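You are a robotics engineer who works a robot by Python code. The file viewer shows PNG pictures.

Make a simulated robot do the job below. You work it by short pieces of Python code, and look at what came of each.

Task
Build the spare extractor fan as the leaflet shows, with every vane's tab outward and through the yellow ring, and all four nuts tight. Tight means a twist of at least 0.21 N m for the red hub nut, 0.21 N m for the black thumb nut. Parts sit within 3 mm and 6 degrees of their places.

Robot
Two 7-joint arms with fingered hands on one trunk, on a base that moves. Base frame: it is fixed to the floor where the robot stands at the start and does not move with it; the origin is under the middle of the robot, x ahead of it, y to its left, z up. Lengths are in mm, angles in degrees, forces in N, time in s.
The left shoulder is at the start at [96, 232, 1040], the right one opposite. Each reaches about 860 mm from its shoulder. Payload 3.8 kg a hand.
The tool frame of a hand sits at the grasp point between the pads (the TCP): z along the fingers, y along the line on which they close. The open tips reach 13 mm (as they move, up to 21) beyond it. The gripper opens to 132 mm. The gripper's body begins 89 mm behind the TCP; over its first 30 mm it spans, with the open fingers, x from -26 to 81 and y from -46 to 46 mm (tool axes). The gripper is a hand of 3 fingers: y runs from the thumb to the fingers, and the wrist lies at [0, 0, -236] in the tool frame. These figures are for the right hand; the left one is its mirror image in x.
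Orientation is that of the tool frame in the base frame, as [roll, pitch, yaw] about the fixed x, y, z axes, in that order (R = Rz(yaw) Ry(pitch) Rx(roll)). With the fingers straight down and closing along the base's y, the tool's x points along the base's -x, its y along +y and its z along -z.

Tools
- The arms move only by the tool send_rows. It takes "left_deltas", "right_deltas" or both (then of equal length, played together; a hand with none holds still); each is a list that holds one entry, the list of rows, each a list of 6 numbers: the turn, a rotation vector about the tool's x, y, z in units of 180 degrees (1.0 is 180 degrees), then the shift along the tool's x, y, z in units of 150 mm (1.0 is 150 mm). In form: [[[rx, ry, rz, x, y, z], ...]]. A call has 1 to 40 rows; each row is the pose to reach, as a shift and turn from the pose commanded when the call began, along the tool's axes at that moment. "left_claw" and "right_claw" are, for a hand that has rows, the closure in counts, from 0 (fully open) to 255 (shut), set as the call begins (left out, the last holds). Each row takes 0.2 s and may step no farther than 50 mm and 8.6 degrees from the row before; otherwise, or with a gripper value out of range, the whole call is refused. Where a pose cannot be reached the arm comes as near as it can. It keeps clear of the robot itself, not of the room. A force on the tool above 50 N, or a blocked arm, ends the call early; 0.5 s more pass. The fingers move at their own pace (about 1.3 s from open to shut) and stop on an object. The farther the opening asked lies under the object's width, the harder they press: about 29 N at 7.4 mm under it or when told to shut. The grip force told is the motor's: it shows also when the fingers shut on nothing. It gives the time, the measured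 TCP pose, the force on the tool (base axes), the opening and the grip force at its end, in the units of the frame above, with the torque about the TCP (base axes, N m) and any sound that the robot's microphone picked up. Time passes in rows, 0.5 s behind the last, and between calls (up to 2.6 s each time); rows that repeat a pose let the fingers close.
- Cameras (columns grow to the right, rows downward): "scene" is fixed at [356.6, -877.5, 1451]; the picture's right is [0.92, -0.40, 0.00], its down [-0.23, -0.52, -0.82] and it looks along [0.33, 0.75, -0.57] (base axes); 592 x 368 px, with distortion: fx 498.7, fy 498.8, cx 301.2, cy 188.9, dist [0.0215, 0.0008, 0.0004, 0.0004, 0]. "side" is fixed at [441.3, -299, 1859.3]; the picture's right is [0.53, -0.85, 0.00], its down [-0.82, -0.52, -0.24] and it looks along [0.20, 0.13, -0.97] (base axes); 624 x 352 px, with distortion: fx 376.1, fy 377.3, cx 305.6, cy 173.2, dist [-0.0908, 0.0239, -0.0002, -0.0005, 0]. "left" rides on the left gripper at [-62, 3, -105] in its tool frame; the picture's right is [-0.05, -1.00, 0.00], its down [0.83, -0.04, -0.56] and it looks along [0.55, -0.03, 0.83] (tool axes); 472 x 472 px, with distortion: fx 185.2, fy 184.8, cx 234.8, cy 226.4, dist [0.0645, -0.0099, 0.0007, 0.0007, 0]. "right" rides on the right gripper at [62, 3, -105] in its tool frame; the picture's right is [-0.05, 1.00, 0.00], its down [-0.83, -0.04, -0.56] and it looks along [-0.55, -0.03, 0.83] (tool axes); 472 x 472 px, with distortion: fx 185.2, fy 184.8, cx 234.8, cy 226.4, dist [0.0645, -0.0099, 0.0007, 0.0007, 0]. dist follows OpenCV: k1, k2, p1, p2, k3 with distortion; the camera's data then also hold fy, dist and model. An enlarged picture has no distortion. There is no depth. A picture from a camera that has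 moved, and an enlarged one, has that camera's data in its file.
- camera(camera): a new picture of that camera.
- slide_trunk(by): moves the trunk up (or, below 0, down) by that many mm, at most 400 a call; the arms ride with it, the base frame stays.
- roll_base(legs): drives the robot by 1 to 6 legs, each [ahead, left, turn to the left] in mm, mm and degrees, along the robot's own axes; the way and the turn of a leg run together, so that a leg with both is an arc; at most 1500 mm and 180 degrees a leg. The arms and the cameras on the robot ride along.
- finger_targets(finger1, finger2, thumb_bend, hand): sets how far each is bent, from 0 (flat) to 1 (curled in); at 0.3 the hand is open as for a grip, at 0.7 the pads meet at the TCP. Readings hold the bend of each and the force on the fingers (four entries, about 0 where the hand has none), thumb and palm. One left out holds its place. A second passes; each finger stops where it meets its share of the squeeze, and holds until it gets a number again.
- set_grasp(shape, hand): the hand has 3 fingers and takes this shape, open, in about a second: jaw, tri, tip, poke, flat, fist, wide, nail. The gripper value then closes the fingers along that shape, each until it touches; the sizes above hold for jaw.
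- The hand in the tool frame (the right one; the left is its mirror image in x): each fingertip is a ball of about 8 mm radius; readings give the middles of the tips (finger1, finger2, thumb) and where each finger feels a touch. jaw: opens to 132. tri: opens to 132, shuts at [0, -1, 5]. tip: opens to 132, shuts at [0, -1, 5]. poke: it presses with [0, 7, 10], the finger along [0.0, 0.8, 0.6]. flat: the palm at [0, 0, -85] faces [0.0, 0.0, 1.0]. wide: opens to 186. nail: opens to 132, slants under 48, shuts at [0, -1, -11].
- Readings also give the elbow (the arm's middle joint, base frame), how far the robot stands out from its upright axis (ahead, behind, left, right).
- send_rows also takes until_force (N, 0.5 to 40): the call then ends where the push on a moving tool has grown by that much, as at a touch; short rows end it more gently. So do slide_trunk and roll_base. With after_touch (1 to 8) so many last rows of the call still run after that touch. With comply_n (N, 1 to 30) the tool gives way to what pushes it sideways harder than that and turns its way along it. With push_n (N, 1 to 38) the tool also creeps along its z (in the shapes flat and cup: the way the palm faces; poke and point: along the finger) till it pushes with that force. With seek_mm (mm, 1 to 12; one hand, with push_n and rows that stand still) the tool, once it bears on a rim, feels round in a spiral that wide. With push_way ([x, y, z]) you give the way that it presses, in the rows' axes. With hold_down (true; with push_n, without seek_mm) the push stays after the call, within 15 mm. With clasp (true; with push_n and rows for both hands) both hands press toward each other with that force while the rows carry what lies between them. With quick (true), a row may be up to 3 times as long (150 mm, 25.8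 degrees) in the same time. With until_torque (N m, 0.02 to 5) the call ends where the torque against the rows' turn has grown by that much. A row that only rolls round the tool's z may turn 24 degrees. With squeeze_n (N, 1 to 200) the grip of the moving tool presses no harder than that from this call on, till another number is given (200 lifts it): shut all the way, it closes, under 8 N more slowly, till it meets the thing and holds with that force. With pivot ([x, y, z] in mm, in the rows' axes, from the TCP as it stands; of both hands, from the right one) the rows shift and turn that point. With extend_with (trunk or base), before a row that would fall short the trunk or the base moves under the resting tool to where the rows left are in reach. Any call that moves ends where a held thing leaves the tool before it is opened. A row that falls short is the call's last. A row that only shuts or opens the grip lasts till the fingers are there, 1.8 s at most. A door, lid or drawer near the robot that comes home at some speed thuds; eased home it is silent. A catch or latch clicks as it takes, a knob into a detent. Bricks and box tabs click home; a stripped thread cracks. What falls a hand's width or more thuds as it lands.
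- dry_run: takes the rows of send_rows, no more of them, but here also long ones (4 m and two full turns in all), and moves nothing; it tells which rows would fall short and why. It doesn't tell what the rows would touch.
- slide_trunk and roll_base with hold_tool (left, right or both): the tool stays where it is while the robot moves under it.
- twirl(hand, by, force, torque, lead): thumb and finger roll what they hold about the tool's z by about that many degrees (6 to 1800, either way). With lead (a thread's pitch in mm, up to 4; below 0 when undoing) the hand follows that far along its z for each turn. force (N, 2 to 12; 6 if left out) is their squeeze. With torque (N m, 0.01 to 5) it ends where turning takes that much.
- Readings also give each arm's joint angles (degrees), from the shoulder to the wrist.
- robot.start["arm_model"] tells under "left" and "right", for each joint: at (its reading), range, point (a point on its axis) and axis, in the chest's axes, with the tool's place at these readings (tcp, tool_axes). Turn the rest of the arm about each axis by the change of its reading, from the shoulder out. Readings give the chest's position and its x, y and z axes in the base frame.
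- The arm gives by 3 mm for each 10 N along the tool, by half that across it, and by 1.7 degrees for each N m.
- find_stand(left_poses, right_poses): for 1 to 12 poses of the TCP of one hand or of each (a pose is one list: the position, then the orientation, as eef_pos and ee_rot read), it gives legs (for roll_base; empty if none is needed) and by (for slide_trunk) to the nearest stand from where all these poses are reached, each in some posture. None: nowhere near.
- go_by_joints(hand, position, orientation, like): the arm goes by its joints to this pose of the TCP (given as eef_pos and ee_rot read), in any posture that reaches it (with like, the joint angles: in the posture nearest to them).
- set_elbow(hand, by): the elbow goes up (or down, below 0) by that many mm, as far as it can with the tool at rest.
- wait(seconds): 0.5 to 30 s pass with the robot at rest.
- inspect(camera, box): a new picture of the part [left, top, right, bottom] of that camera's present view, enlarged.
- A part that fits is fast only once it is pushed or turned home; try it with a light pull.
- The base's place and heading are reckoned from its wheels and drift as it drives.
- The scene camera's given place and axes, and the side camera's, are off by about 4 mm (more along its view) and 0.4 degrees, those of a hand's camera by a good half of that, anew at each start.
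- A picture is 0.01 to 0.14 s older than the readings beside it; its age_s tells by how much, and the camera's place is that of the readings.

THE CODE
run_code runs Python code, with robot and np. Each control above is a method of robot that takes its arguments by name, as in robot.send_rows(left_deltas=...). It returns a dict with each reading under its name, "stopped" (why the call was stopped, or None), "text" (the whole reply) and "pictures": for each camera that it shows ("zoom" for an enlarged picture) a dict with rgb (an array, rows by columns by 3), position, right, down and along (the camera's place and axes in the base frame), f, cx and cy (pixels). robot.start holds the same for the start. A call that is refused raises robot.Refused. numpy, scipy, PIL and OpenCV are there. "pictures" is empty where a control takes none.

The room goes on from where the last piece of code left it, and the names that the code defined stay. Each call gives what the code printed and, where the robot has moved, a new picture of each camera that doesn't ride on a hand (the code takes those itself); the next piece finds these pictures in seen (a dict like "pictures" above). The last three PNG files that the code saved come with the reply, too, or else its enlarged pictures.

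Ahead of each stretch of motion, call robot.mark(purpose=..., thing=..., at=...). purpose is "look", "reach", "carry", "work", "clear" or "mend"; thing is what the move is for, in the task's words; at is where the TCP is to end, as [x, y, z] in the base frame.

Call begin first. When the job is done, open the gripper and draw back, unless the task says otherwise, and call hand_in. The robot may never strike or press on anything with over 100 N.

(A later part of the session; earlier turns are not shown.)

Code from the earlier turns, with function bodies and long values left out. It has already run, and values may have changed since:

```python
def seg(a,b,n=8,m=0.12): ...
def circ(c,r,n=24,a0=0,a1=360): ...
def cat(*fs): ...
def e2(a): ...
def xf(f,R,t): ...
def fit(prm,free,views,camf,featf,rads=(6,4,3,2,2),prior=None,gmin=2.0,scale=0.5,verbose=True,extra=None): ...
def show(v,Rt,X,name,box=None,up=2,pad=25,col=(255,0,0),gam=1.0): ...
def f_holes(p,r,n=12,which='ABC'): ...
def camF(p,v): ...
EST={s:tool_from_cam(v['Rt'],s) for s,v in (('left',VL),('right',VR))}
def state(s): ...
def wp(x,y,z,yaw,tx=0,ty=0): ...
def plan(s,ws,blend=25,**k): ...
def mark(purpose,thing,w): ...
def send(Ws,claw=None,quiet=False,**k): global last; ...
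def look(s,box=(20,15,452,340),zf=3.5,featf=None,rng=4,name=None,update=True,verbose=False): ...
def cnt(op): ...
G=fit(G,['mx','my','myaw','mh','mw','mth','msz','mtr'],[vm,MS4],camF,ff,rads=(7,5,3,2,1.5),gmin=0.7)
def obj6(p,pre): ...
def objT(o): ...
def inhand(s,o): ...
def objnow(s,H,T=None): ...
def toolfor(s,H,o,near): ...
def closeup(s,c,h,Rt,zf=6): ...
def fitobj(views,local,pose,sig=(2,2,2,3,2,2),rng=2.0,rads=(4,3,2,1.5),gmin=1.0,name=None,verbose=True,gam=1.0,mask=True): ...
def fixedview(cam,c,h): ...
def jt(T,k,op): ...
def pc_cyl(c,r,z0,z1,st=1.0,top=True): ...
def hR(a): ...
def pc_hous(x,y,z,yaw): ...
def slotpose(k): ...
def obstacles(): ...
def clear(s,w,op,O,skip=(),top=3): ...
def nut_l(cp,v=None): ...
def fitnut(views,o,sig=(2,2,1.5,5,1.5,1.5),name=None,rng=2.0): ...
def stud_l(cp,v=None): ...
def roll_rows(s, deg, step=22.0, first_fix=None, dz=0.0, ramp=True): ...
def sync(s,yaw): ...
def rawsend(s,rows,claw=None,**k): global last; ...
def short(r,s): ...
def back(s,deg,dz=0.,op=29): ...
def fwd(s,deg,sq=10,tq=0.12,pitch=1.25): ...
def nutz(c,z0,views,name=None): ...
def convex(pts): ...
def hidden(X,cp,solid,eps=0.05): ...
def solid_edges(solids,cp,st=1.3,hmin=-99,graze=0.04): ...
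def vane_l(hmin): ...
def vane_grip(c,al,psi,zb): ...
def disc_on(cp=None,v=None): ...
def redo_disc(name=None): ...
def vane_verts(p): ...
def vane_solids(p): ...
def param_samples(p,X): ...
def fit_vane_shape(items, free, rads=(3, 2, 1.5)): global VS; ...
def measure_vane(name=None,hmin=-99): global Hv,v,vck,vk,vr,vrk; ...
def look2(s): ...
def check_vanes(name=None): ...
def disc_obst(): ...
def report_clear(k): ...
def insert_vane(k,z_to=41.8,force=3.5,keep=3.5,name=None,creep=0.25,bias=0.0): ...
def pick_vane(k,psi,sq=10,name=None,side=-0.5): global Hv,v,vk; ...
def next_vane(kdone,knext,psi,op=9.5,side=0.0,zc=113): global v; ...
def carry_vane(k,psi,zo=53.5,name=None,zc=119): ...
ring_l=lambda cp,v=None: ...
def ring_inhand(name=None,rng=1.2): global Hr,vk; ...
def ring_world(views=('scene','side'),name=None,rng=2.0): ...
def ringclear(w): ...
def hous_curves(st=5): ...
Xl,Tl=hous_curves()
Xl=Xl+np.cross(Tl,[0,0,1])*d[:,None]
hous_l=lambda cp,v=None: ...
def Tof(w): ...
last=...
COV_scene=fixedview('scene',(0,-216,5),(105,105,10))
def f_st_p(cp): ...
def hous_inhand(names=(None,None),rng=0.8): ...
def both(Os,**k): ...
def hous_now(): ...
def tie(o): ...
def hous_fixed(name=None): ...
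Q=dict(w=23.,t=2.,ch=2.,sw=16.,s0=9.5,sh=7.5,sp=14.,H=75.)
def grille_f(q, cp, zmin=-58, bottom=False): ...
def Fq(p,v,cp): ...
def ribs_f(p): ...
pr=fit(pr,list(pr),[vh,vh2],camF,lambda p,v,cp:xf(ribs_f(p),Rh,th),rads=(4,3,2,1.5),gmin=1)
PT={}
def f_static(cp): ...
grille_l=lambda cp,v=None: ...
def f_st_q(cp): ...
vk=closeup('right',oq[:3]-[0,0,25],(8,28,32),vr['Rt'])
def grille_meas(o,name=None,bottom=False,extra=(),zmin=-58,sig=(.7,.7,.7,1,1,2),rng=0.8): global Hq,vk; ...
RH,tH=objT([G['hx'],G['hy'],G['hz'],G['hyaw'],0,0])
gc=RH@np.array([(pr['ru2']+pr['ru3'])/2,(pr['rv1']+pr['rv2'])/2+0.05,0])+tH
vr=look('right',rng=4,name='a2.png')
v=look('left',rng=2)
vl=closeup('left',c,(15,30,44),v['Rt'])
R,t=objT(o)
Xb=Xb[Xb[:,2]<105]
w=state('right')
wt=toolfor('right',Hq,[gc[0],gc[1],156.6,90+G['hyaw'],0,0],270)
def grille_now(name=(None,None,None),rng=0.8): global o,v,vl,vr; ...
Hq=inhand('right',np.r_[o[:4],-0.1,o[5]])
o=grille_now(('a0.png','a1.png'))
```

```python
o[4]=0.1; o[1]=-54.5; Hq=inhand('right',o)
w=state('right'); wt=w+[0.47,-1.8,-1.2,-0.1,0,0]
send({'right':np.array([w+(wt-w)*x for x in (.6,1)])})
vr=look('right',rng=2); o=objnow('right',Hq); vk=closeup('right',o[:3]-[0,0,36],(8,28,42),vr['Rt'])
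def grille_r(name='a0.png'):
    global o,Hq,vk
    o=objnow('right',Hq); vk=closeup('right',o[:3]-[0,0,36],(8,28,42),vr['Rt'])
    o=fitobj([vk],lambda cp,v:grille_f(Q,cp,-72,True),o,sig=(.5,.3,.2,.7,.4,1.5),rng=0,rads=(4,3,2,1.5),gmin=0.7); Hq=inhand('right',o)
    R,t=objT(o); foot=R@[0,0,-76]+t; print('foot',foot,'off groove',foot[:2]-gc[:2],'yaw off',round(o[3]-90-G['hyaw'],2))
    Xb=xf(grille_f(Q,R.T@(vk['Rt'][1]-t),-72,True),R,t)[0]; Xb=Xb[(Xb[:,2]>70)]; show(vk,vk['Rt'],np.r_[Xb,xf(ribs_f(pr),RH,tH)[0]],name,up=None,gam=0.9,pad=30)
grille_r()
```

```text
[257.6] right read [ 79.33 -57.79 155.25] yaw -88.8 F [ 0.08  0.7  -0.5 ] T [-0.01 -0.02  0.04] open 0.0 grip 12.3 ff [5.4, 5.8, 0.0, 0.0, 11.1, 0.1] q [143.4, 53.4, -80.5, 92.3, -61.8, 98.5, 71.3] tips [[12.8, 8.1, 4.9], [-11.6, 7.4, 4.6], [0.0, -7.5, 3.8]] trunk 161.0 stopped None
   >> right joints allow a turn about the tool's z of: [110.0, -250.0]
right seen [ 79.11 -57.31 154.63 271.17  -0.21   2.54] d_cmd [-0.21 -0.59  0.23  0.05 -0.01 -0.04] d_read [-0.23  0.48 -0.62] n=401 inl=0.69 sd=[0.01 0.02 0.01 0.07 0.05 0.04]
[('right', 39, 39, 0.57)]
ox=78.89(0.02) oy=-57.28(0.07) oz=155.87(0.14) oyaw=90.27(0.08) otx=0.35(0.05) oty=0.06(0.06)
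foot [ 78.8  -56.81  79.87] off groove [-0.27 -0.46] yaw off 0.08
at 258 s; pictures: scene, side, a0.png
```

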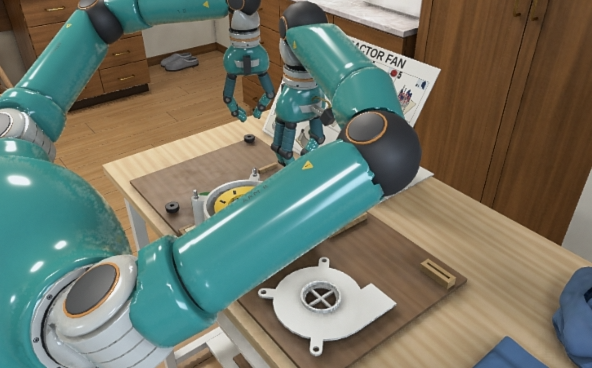

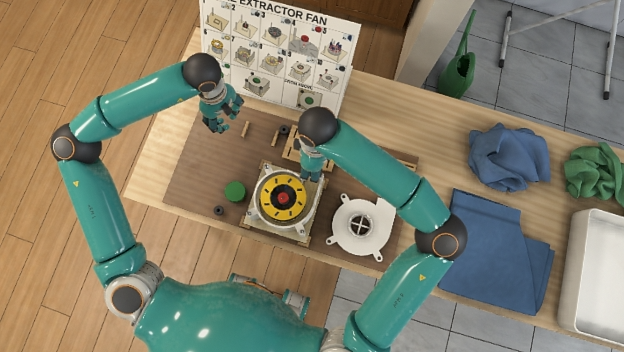

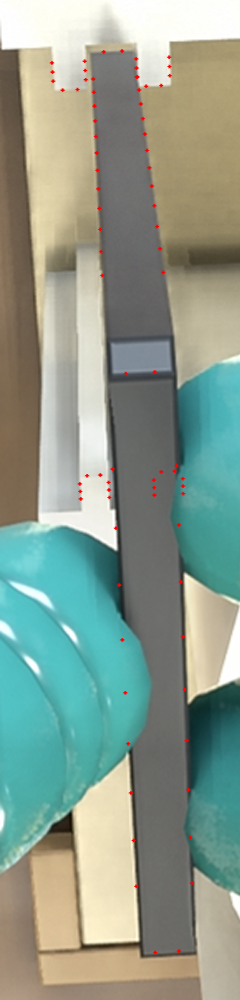

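```python
w=state('right'); wa=w+[0.25,0.25,0,-0.05,0,0]; dz=o[2]-w[2]
zs=np.r_[154.9,153.6,152,149.5,np.arange(145.5,82,-5.),81,78.2]
W=np.array([np.r_[wa[0]+0.05*min(1,i/8),wa[1]+0.55*min(1,max(0,i-3)/8),z-dz,wa[3:]] for i,z in enumerate(zs)])
send({'right':W},until_force=2.5)
vr=look('right',rng=3,name='a1.png'); print(objnow('right',Hq))
v=look('left',rng=2); vl=closeup('left',(79,-56,60),(25,35,44),v['Rt']); show(vl,vl['Rt'],None,'a0.png',box=[0,0,3000,3000],up=None,gam=0.8)
```

```text
[261.9] right read [ 80.89 -57.78  77.35] yaw -88.8 F [0.28 1.06 0.6 ] T [-0.02  0.01  0.01] open 0.0 grip 12.1 ff [5.5, 5.7, 0.0, 0.0, 11.3, 0.0] q [136.2, 53.7, -82.8, 99.2, -67.9, 90.7, 74.0] tips [[12.8, 8.1, 4.9], [-11.6, 7.4, 4.6], [0.0, -7.5, 3.8]] trunk 161.0 stopped None
   >> right joints allow a turn about the tool's z of: [120.0, -250.0]
right seen [ 79.67 -56.76  76.74 271.14  -0.28   2.57] d_cmd [ 0.26 -0.25 -0.22  0.02 -0.07  0.03] d_read [-1.22  1.02 -0.6 ] n=339 inl=0.62 sd=[0.01 0.01 0.01 0.04 0.03 0.03]
[ 79.45 -56.72  77.98  90.24   0.28   0.1 ]
left seen [135.18 185.6  145.08 240.19  -0.32   0.06] d_cmd [-0.07 -0.02  0.11 -0.02 -0.02 -0.02] d_read [-0.4   1.03  1.24] n=439 inl=0.79 sd=[0.02 0.02 0.01 0.1  0.09 0.06]
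at 262 s; pictures: scene, side, a1.png, a0.png
```

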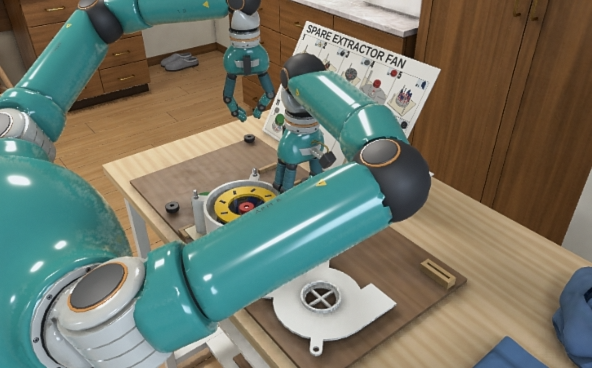

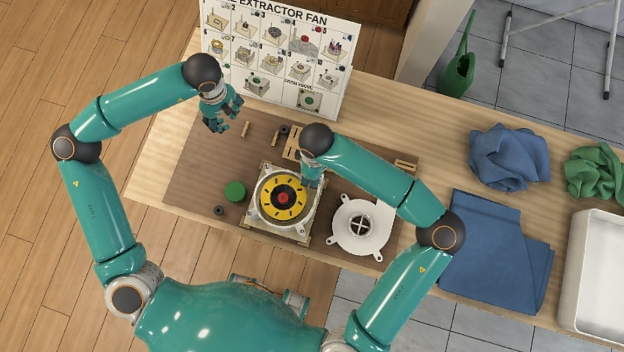

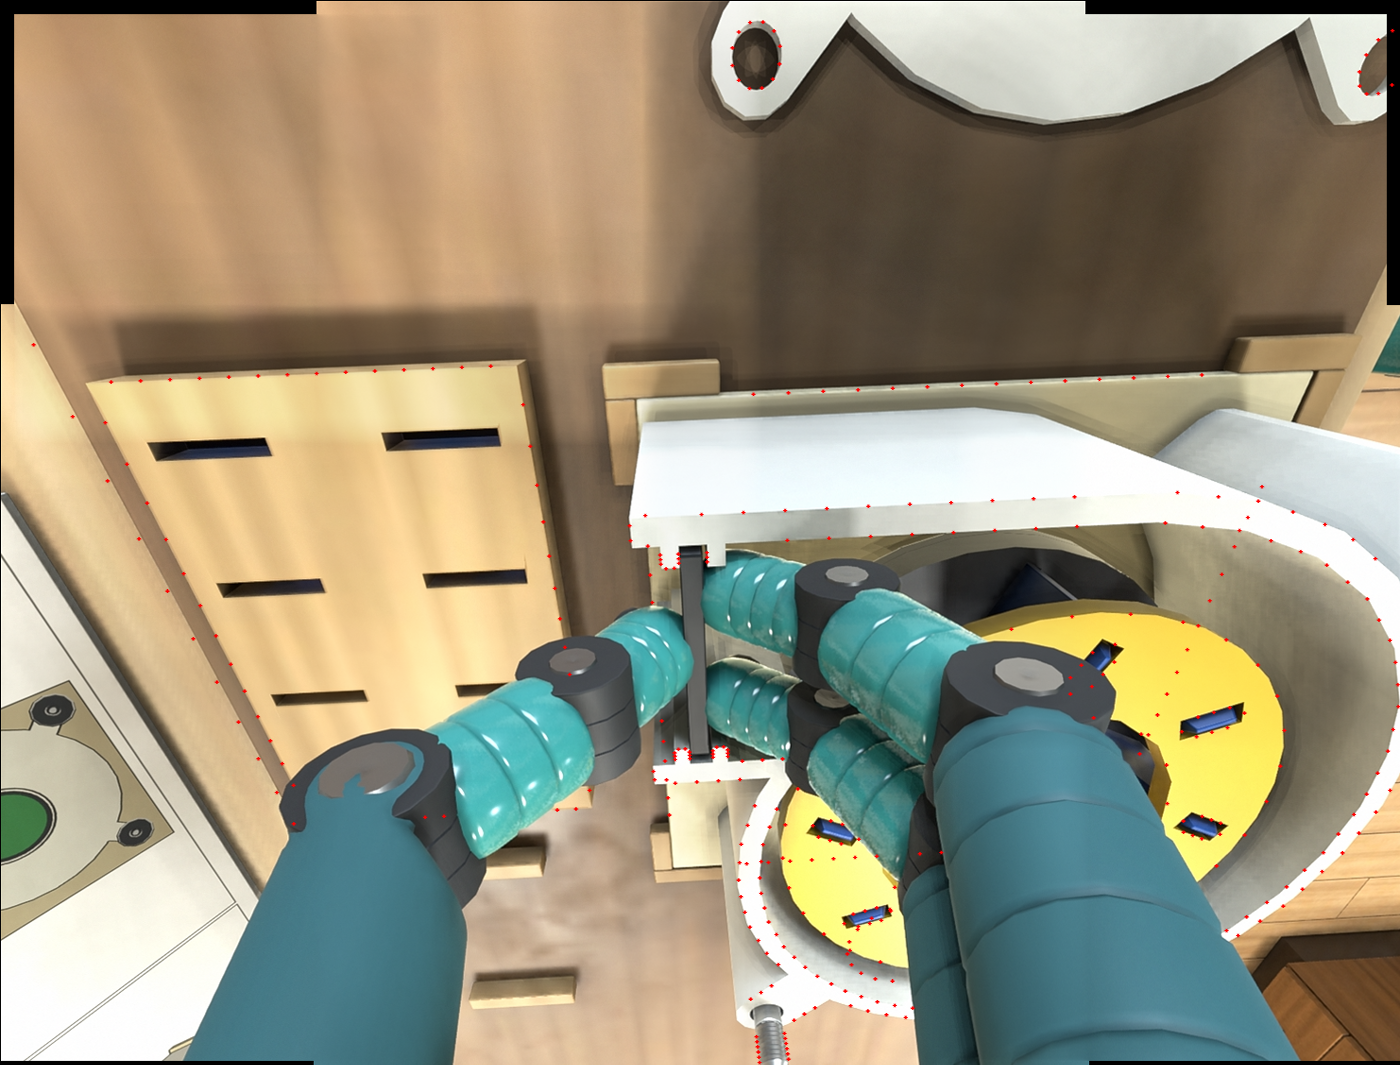

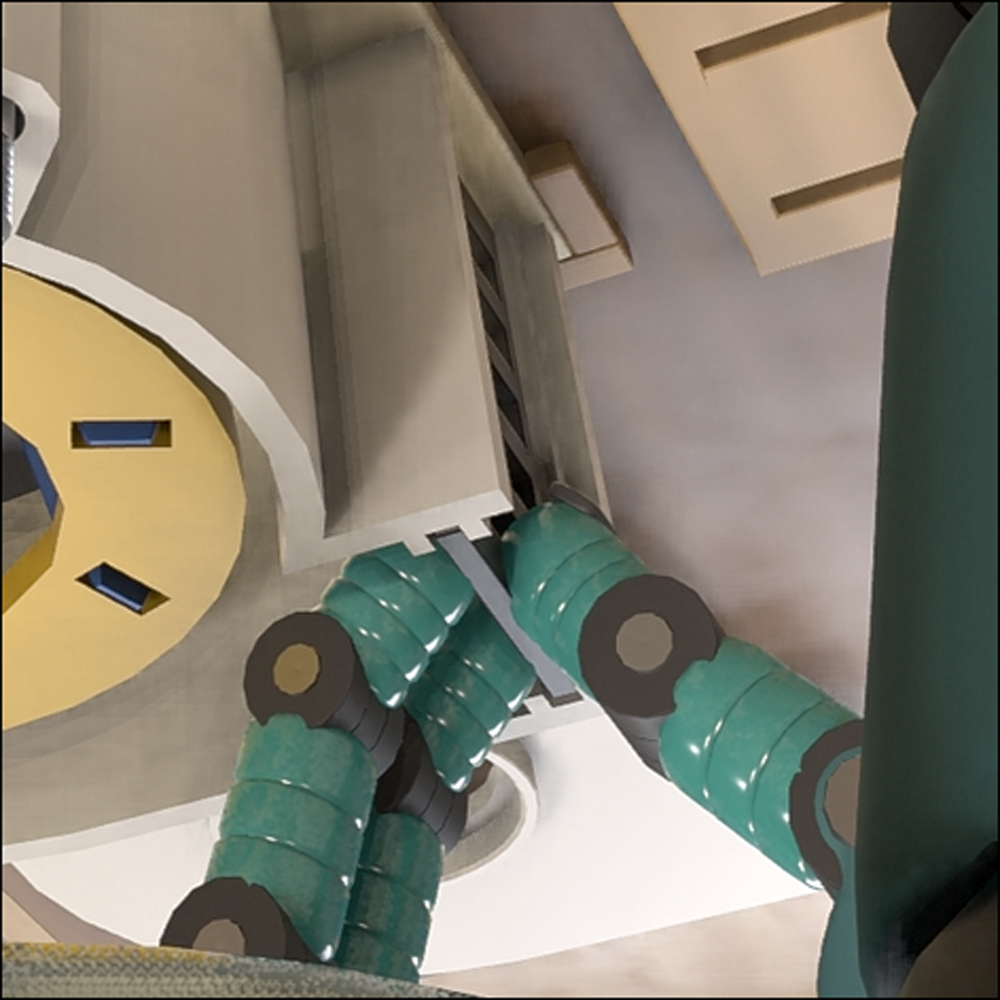

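```python
COV_side=fixedview('side',(0,-216,5),(105,105,10))
def cov_f(p,cp):
    fs=[f_holes(p,p['chr']),circ([0,0,p['cch']],p['cco'],24),circ([0,0,p['cch']],p['cci'],24)]
    for k in range(4):
        a=np.radians(90*k+np.linspace(14,76,6)); fs.append((np.stack([np.cos(a),np.sin(a),0*a],1)*p['cop'],np.stack([-np.sin(a),np.cos(a),0*a],1)))
        for sg in (1,-1): fs.append(seg(e2(90*k)*5+e2(90*k+90)*sg*p['cbw']+[0,0,p['cbz']],e2(90*k)*19+e2(90*k+90)*sg*p['cbw']+[0,0,p['cbz']],4))
    fs.append(seg([6,p['cov'],0],[86,p['cov'],0],8)); fs.append(seg([p['cou'],-30,0],[p['cou'],-82,0],6)); fs.append(seg([68,p['cov2'],0],[86,p['cov2'],0],4))
    if cp[1]<-200: fs.append(seg([6,p['cov'],-p['cth']],[86,p['cov'],-p['cth']],8))
    return cat(*fs)
p=dict(G); p.update(cop=25.5,cbw=2.,cbz=0.,cth=4.,cov2=-27.,ox=G['cx'],oy=G['cy'],oz=G['cz'],oyaw=G['cyaw'],otx=0.,oty=0.)
def Fc(p,v,cp):
    R,t=obj6(p,'o'); return xf(cov_f(p,R.T@(cp-t)),R,t)
p=fit(p,['ox','oy','oz','oyaw','cop','cbw','cbz','cth','cov','cou','cov2','cch','cco','cci'],[COV_scene,COV_side],camF,Fc,rads=(5,4,3,2,1.5),gmin=1)
show(COV_side,COV_side['Rt'],Fc(p,COV_side,COV_side['Rt'][1])[0],'a0.png',up=None)
X=Fc(p,COV_scene,COV_scene['Rt'][1])[0]; show(COV_scene,COV_scene['Rt'],X[np.hypot(X[:,0]-p['ox'],X[:,1]-p['oy'])<40],'a1.png',up=None)
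X=Fc(p,COV_side,COV_side['Rt'][1])[0]; show(COV_side,COV_side['Rt'],X[np.hypot(X[:,0]-p['ox'],X[:,1]-p['oy'])<40],'a2.png',up=None,gam=0.6)
pc=p
```

```text
[('scene', 162, 166, 0.15), ('side', 153, 158, 0.2)]
ox=-0.80(0.03) oy=-216.39(0.03) oz=8.12(0.05) oyaw=0.02(0.02) cop=25.57(0.04) cbw=2.07(0.03) cbz=0.12(0.06) cth=4.09(0.13) cov=-84.14(0.06) cou=88.29(0.08) cov2=-26.94(0.09) cch=6.42(0.06) cco=32.89(0.04) cci=29.54(0.03)
at 262 s; pictures: a0.png, a1.png, a2.png
```

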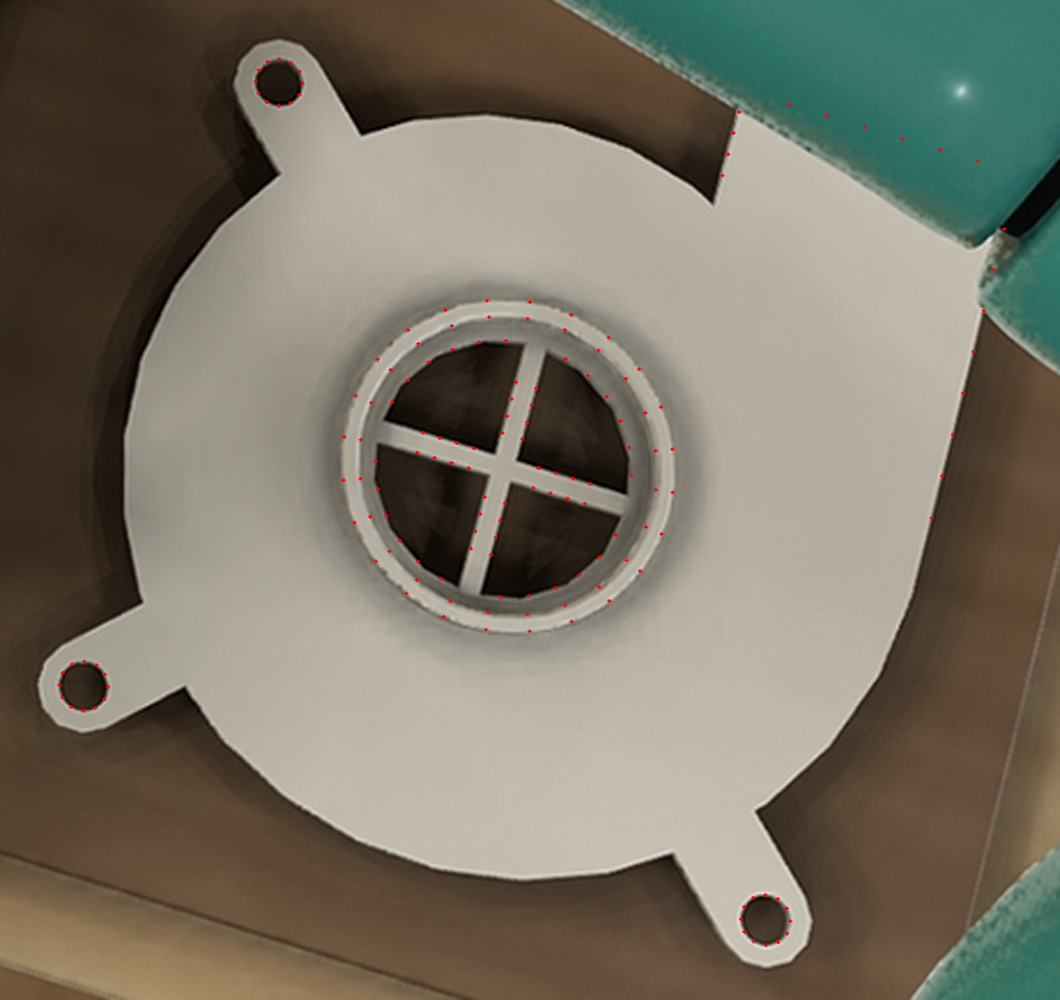

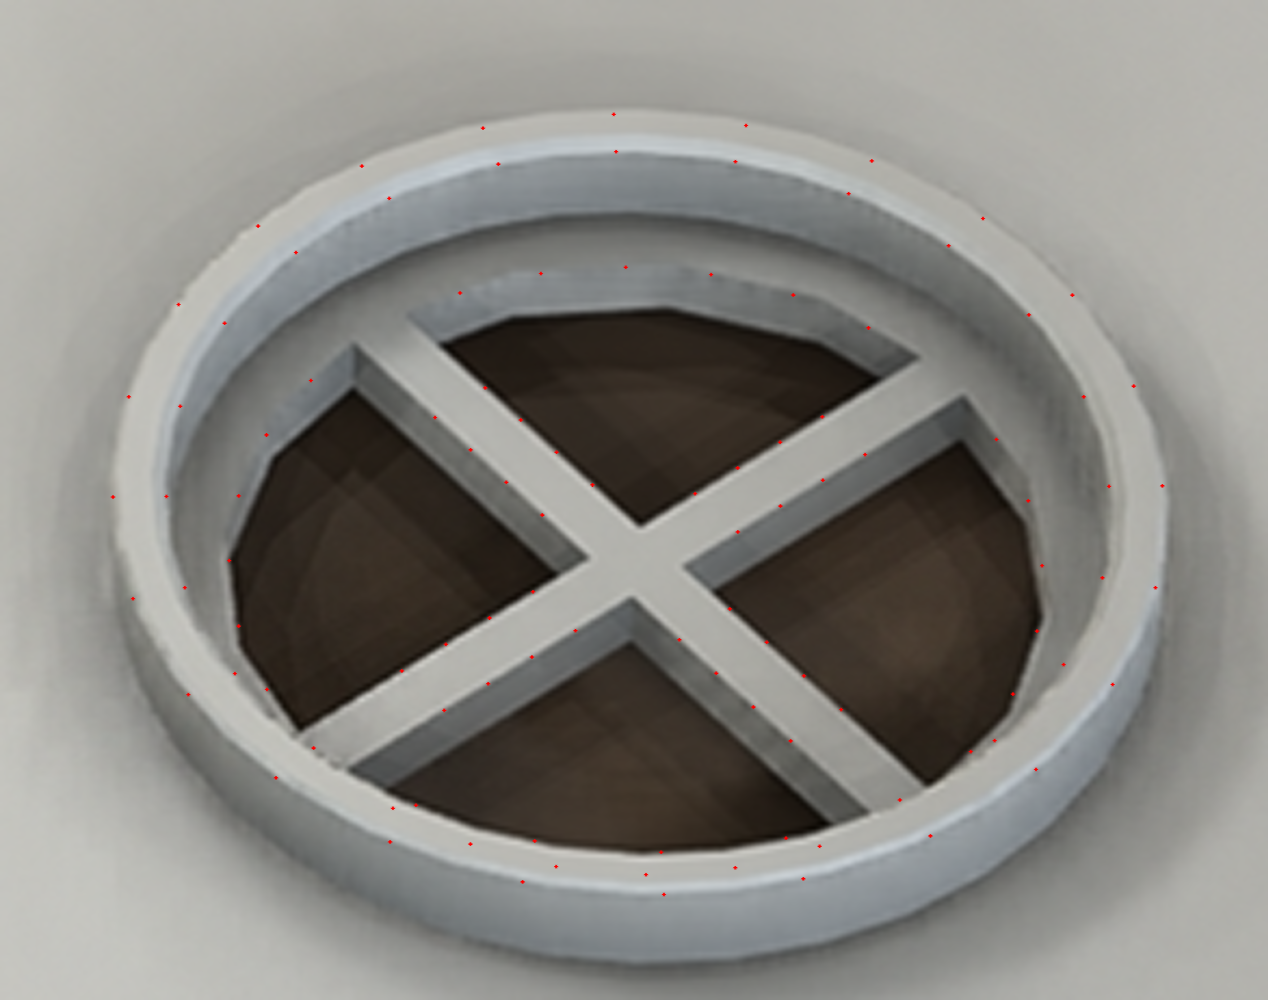

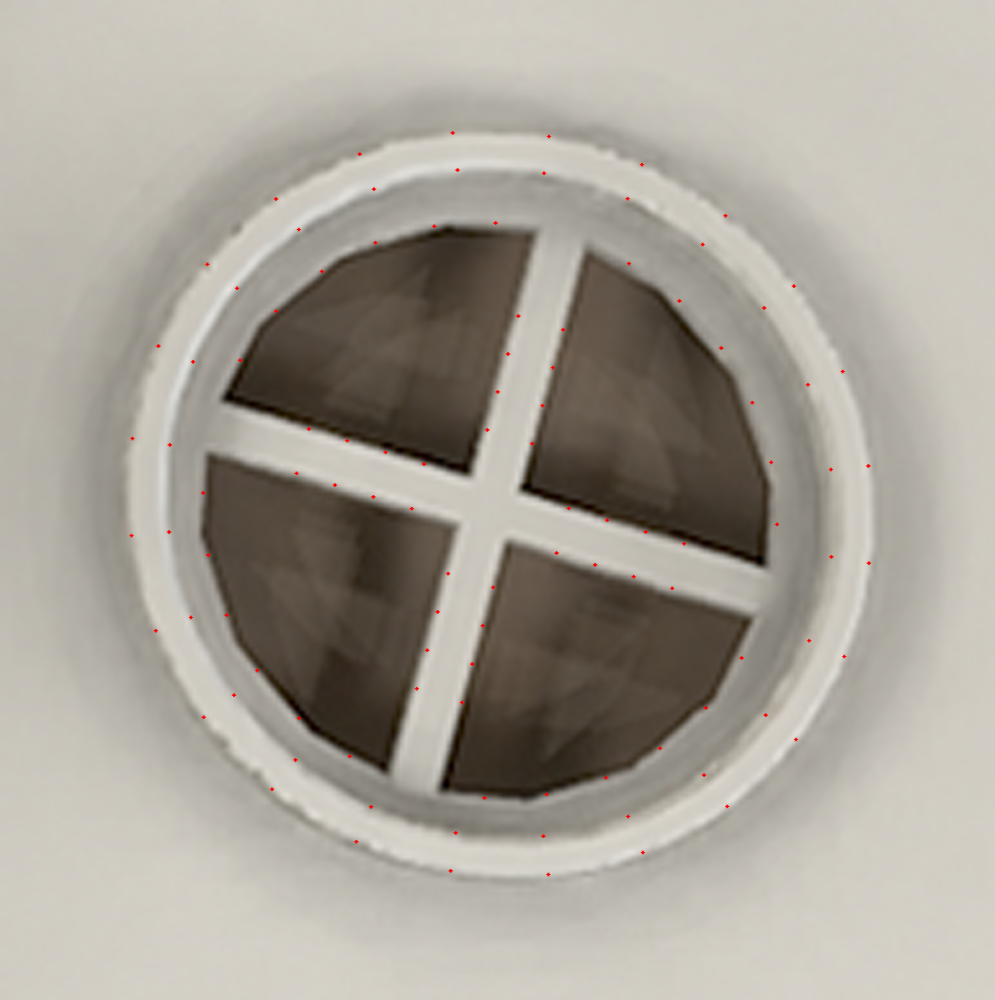

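```python
for k in ('cop','cbw','cbz','cth','cov','cou','cov2'): G[k]=pc[k]
G.update(cx=pc['ox'],cy=pc['oy'],cz=pc['oz'],cyaw=pc['oyaw'])
w0=state('right'); mark('clear','grille',wp(52,-135,118,305))
W=np.vstack([[w0-[0,0,0.6,0,0,0]],plan('right',[w0+[0,0,14,0,0,0],np.r_[w0[:2],120,w0[3],0,0],wp(52,-135,118,305)],blend=[1,24],v0=4,v1=12,acc=9)])
send({'right':W},claw={'right':cnt(12)})
v=look('left',rng=2); c=np.array([79,-56.4,60]); vl=closeup('left',c,(25,35,30),v['Rt']); vsd=fixedview('side',c,(25,35,30)); vc=fixedview('scene',c,(25,35,30))
og=fitobj([vl,vsd,vc],lambda cp,v:grille_f(Q,cp,-3) if False else cat(seg([-19,1.9,0],[19,1.9,0],10),seg([-19,-1.9,0],[19,-1.9,0],10)),[gc[0],gc[1],76.3,90.2,0,0],sig=(.5,.1,1,.5,.5,.01),rng=0.8,gmin=0.7,name=['a0.png','a1.png','a2.png'])
```

```text
[264.7] right read [  53.55 -135.28  118.35] yaw -55.3 F [ 1.06 -0.28  0.1 ] T [-0.01 -0.03 -0.01] open 12.2 grip 0.1 ff [0.0, 0.0, 0.0, 0.0, 0.0, 0.0] q [135.9, 68.9, -75.8, 111.2, -66.3, 96.1, 39.8] tips [[11.2, 14.5, 5.4], [-12.5, 14.0, 5.4], [-0.2, -14.5, 4.3]] trunk 161.0 stopped None
   >> right joints allow a turn about the tool's z of: [140.0, -210.0]
left seen [134.98 185.56 145.24 240.2   -0.31   0.05] d_cmd [-0.21 -0.03  0.16  0.    0.01 -0.  ] d_read [-0.39  1.04  1.29] n=503 inl=0.79 sd=[0.01 0.02 0.01 0.09 0.08 0.06]
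[('left', 20, 20, 0.08), ('side', 20, 20, 0.64), ('scene', 11, 16, 0.43)]
ox=79.37(0.04) oy=-56.35(0.10) oz=76.65(0.07) oyaw=90.33(0.19) otx=-0.30(0.31) oty=0.00(0.01)
at 265 s; pictures: scene, side, a0.png, a1.png, a2.png
```

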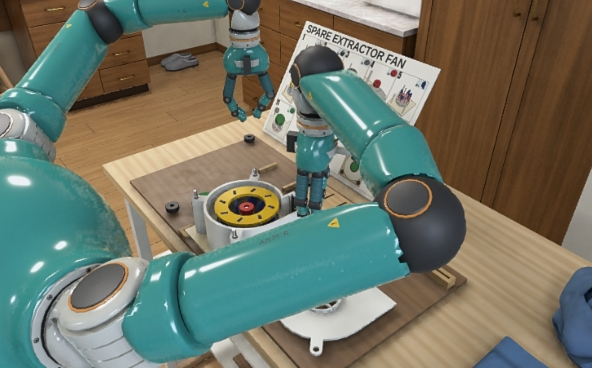

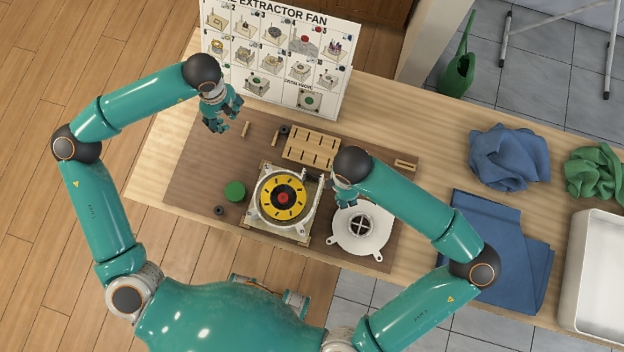

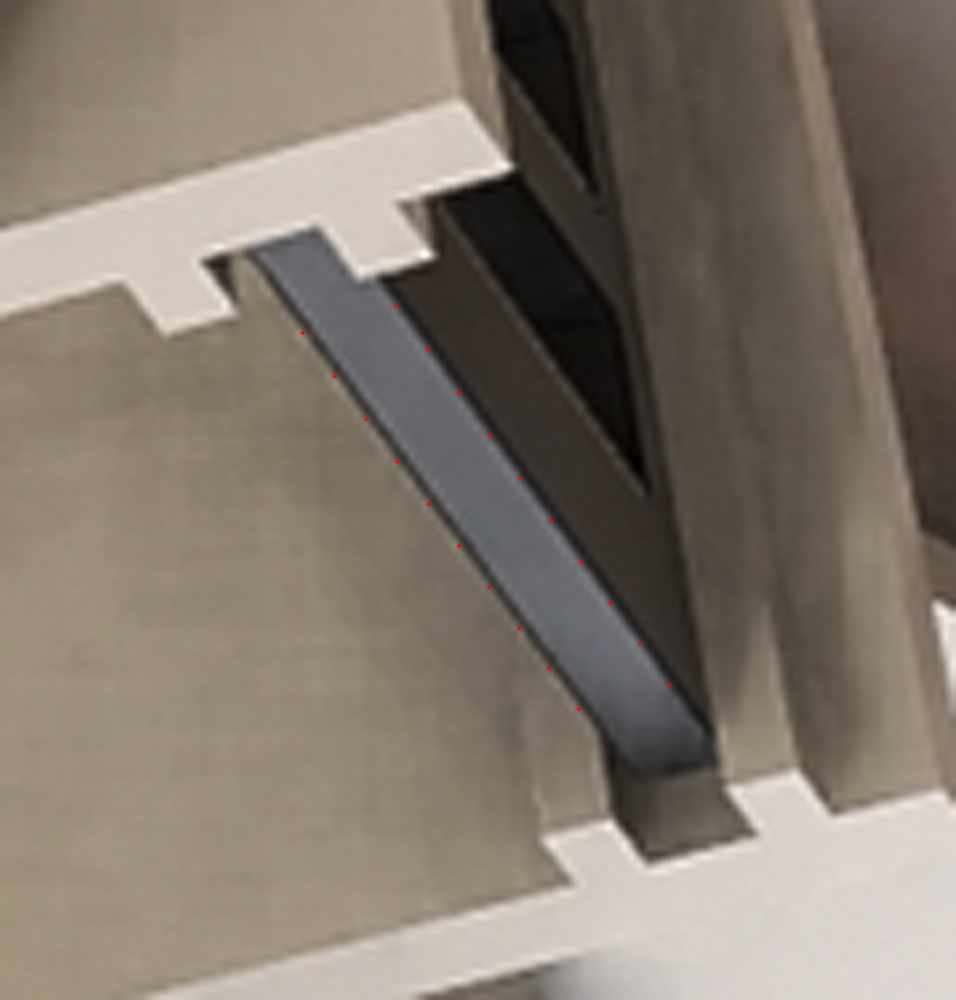

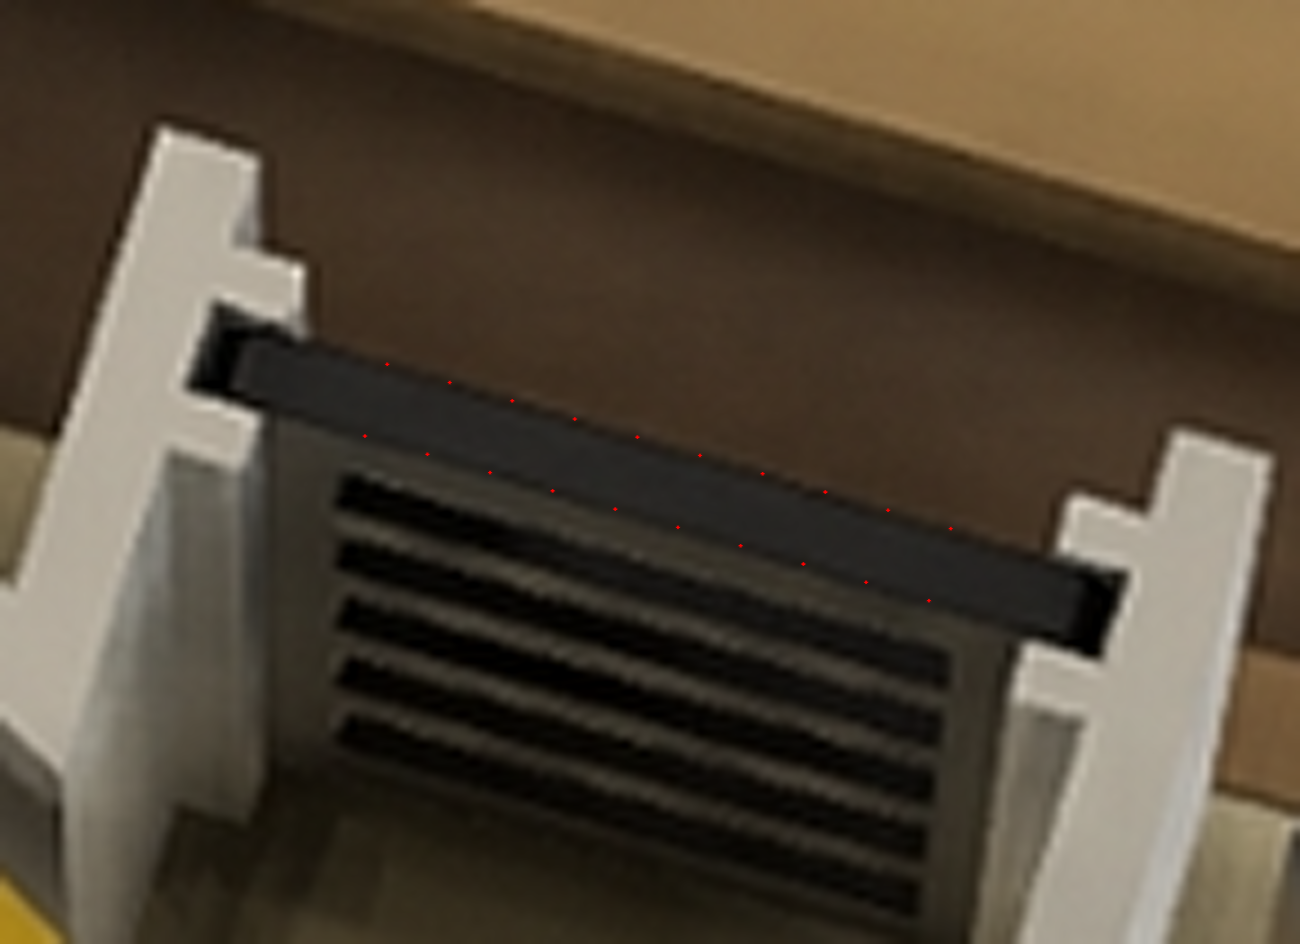

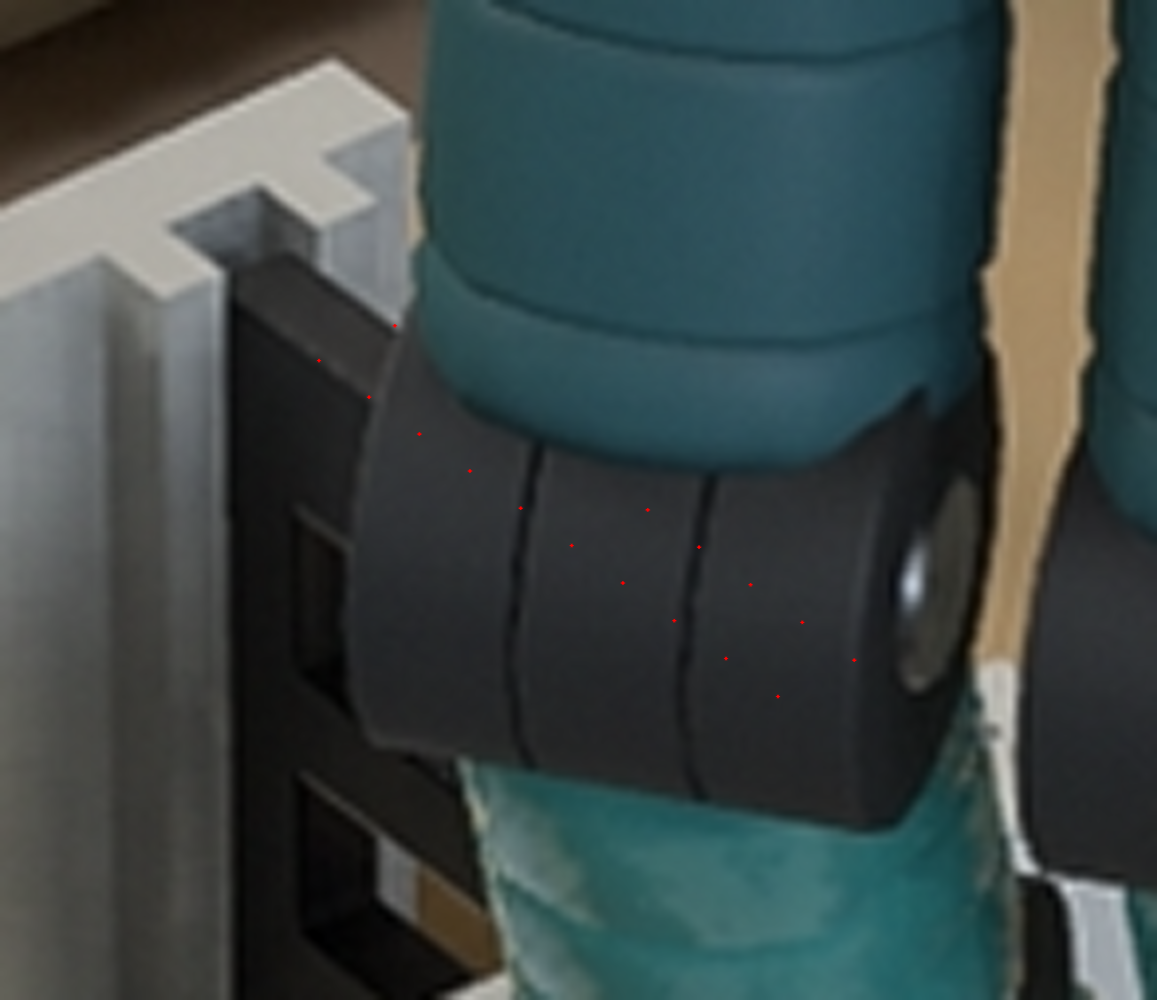

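```python
gcv=wp(G['cx']+11.4,G['cy']-43.5,10.2,360+G['cyaw']); mark('reach','cover',gcv)
W=plan('right',[np.r_[gcv[:2],112,gcv[3:]],np.r_[gcv[:2],30,gcv[3:]]],blend=65,v0=14,v1=3,acc=8)
O={'hous':pc_hous(G['hx'],G['hy'],G['hz'],G['hyaw']),'C':pc_cyl(PT['C'][:2],4,78,94.4)}; print(len(W),min(clear('right',w,91,O,top=1)+[(99,)] for w in W))
send({'right':W},claw={'right':cnt(91)})
def cov_all(cp): return cat(cov_f(G,cp),COVO)
Xo,To=Xl,Tl; keep=(np.hypot(Xo[:,0],Xo[:,1])>hR(np.where(np.degrees(np.arctan2(Xo[:,1],Xo[:,0]))<-23,np.degrees(np.arctan2(Xo[:,1],Xo[:,0]))+360,np.degrees(np.arctan2(Xo[:,1],Xo[:,0]))))-2)&(np.arange(len(Xo))<47)
keep|=np.arange(len(Xo))>=len(Xo)-18; COVO=(Xo[keep],To[keep])
def f_st_c(cp):
    R,t=objT([G['cx'],G['cy'],G['cz'],G['cyaw'],0,0]); return cat(f_static(cp),xf(cov_all(R.T@(cp-t)),R,t))
vr=look('right',rng=4,featf=f_st_c,name='a0.png')
R,t=EST['right']; print(np.array(last['right_fingertips'])@R.T+t-[G['cx'],G['cy'],0])
vk=closeup('right',(G['cx']+8,G['cy']+8,15),(30,30,14),vr['Rt'],zf=5); show(vk,vk['Rt'],None,'a1.png',box=[0,0,3000,3000],up=None)
```

```text
12 [(99,)]
[267.6] right read [  10.74 -260.42   28.85] yaw -0.3 F [-0.48  0.13 -0.4 ] T [-0.02 -0.01  0.01] open 87.5 grip 0.0 ff [0.1, 0.0, 0.0, 0.1, 0.1, 0.1] q [116.4, 93.1, -71.6, 129.0, -74.4, 88.7, -26.0] tips [[12.1, 52.7, 4.9], [-12.8, 52.6, 4.3], [1.1, -54.4, 4.1]] trunk 161.0 stopped None
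   >> right joints allow a turn about the tool's z of: [200.0, -140.0]
right seen [   9.82 -260.03   28.82  359.69   -0.02   -0.11] d_cmd [-0.79 -0.14 -1.18 -0.33 -0.02 -0.11] d_read [-0.93  0.39 -0.02] n=309 inl=0.71 sd=[0.02 0.02 0.01 0.05 0.05 0.04]
[[ 22.44 -96.41  23.97]
 [ -2.46 -96.17  24.52]
 [ 12.01  10.75  24.7 ]]
at 268 s; pictures: scene, side, a0.png, a1.png
```

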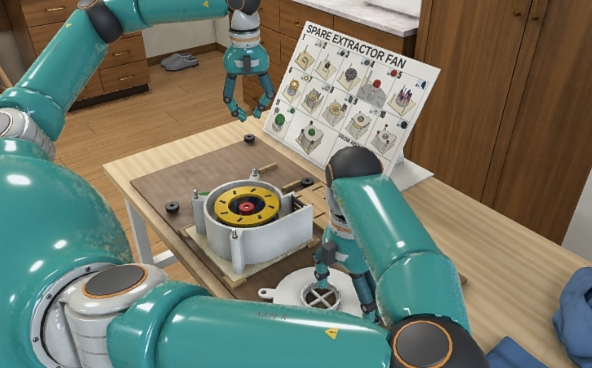

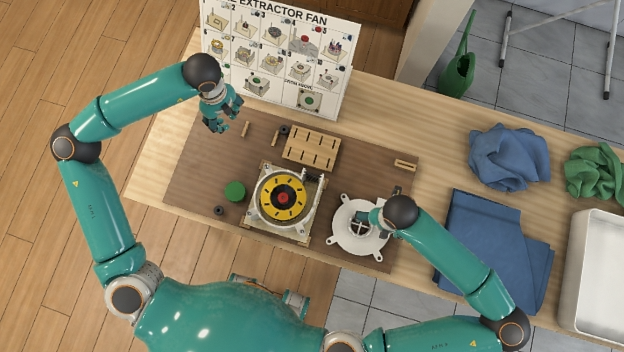

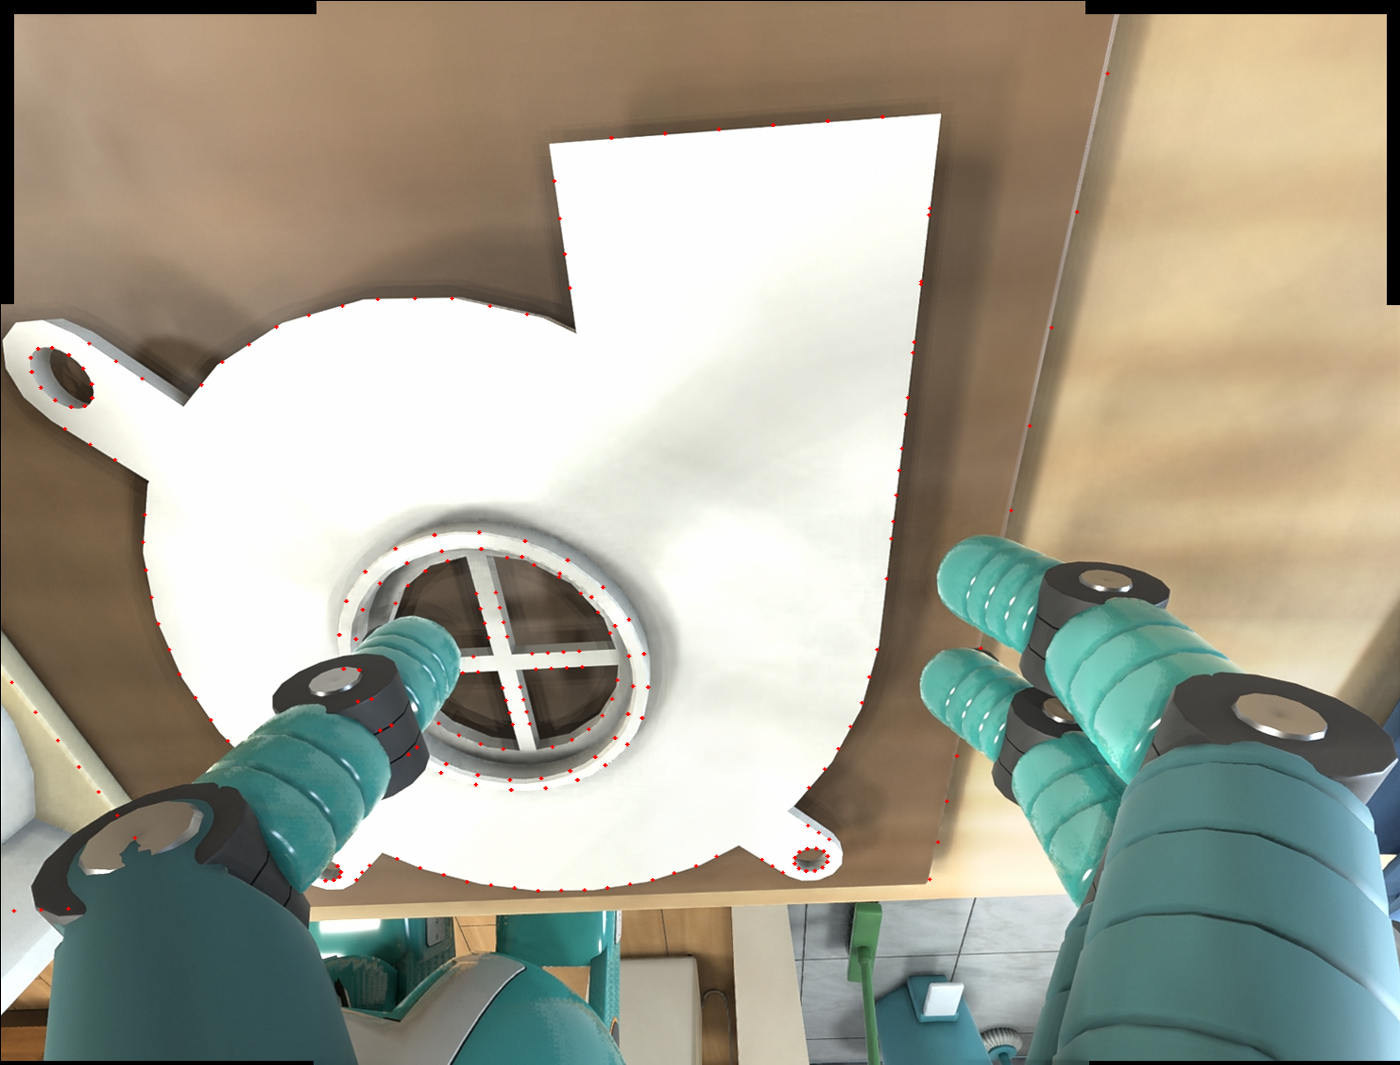

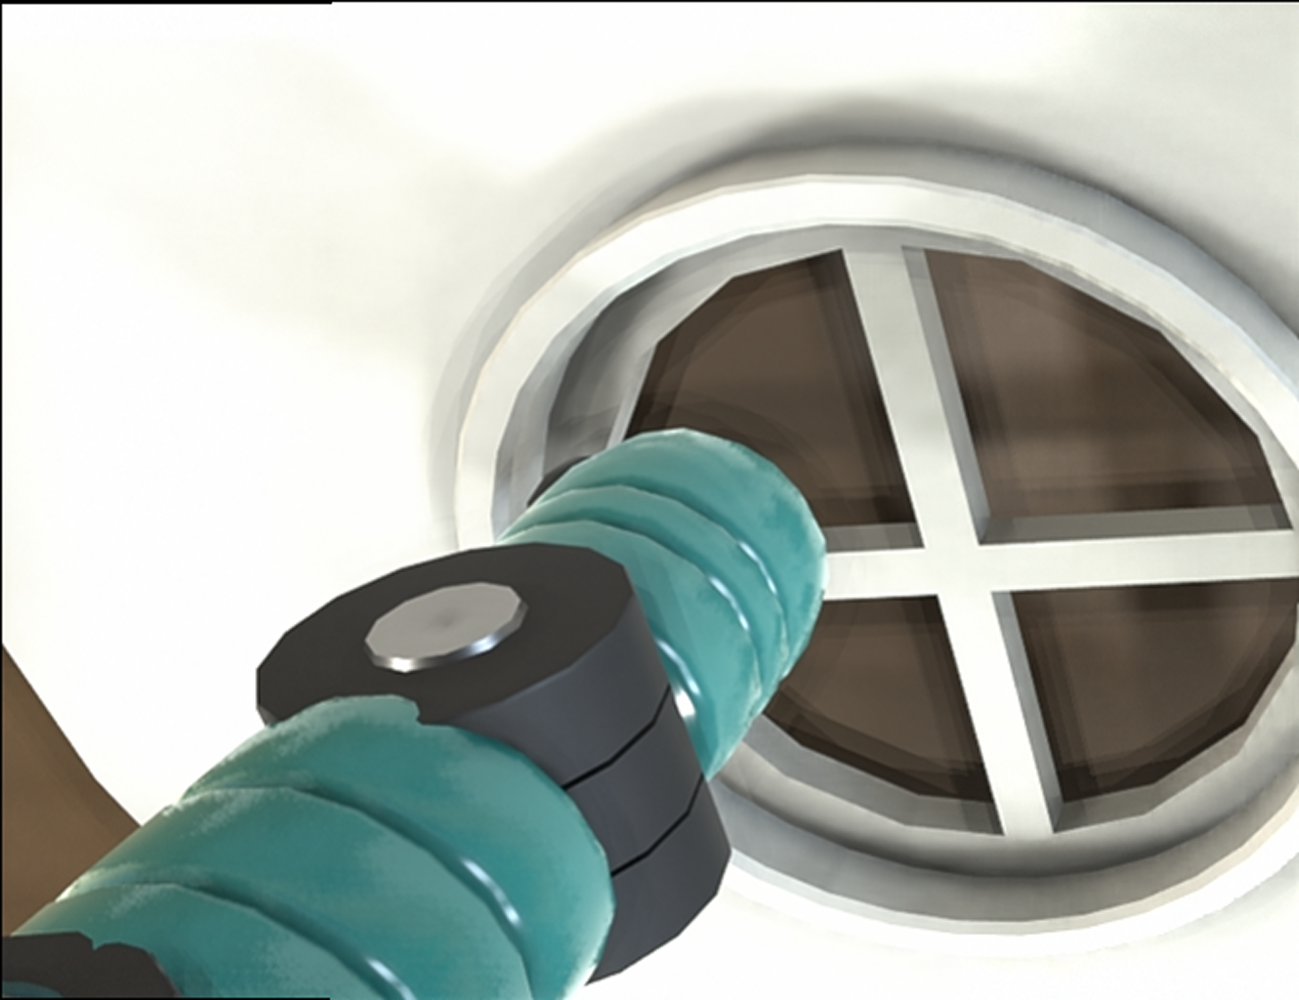

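```python
w=state('right'); gcv=wp(G['cx']+11.25,G['cy']-43.1,10.2,360+G['cyaw'])
zs=[26,21.5,17.5,14.5,12,10.2]
W=np.array([np.r_[(w+(gcv-w)*min(1,(i+1)/2))[:2],z,(w+(gcv-w)*min(1,(i+1)/2))[3:]] for i,z in enumerate(zs)])
send({'right':W},until_force=2)
vr=look('right',rng=2,featf=f_st_c)
R,t=EST['right']; print(np.array(last['right_fingertips'])@R.T+t-[G['cx'],G['cy'],0])
vc=fixedview('scene',(G['cx']+8,G['cy']-30,15),(35,65,20)); show(vc,vc['Rt'],None,'a1.png',box=[0,0,3000,3000],up=None)
```

```text
[269.1] right read [  11.6  -259.92   11.35] yaw 0.3 F [ 0.87 -0.23  0.6 ] T [ 0.01 -0.05  0.  ] open 87.7 grip 0.0 ff [0.0, 0.1, 0.0, 0.1, 0.3, 0.0] q [115.7, 92.8, -74.7, 129.7, -77.0, 85.8, -26.3] tips [[12.1, 52.7, 4.9], [-12.8, 52.6, 4.3], [1.1, -54.4, 4.1]] trunk 161.0 stopped None
   >> right joints allow a turn about the tool's z of: [200.0, -140.0]
right seen [  10.17 -260.22   10.23  360.23    0.13   -0.13] d_cmd [-0.28 -0.73  0.03  0.21  0.13 -0.13] d_read [-1.43 -0.3  -1.11] n=260 inl=0.76 sd=[0.02 0.02 0.01 0.04 0.04 0.03]
[[ 23.29 -96.47   5.25]
 [ -1.61 -96.47   5.79]
 [ 11.86  10.59   6.26]]
at 269 s; pictures: scene, side, a1.png
```

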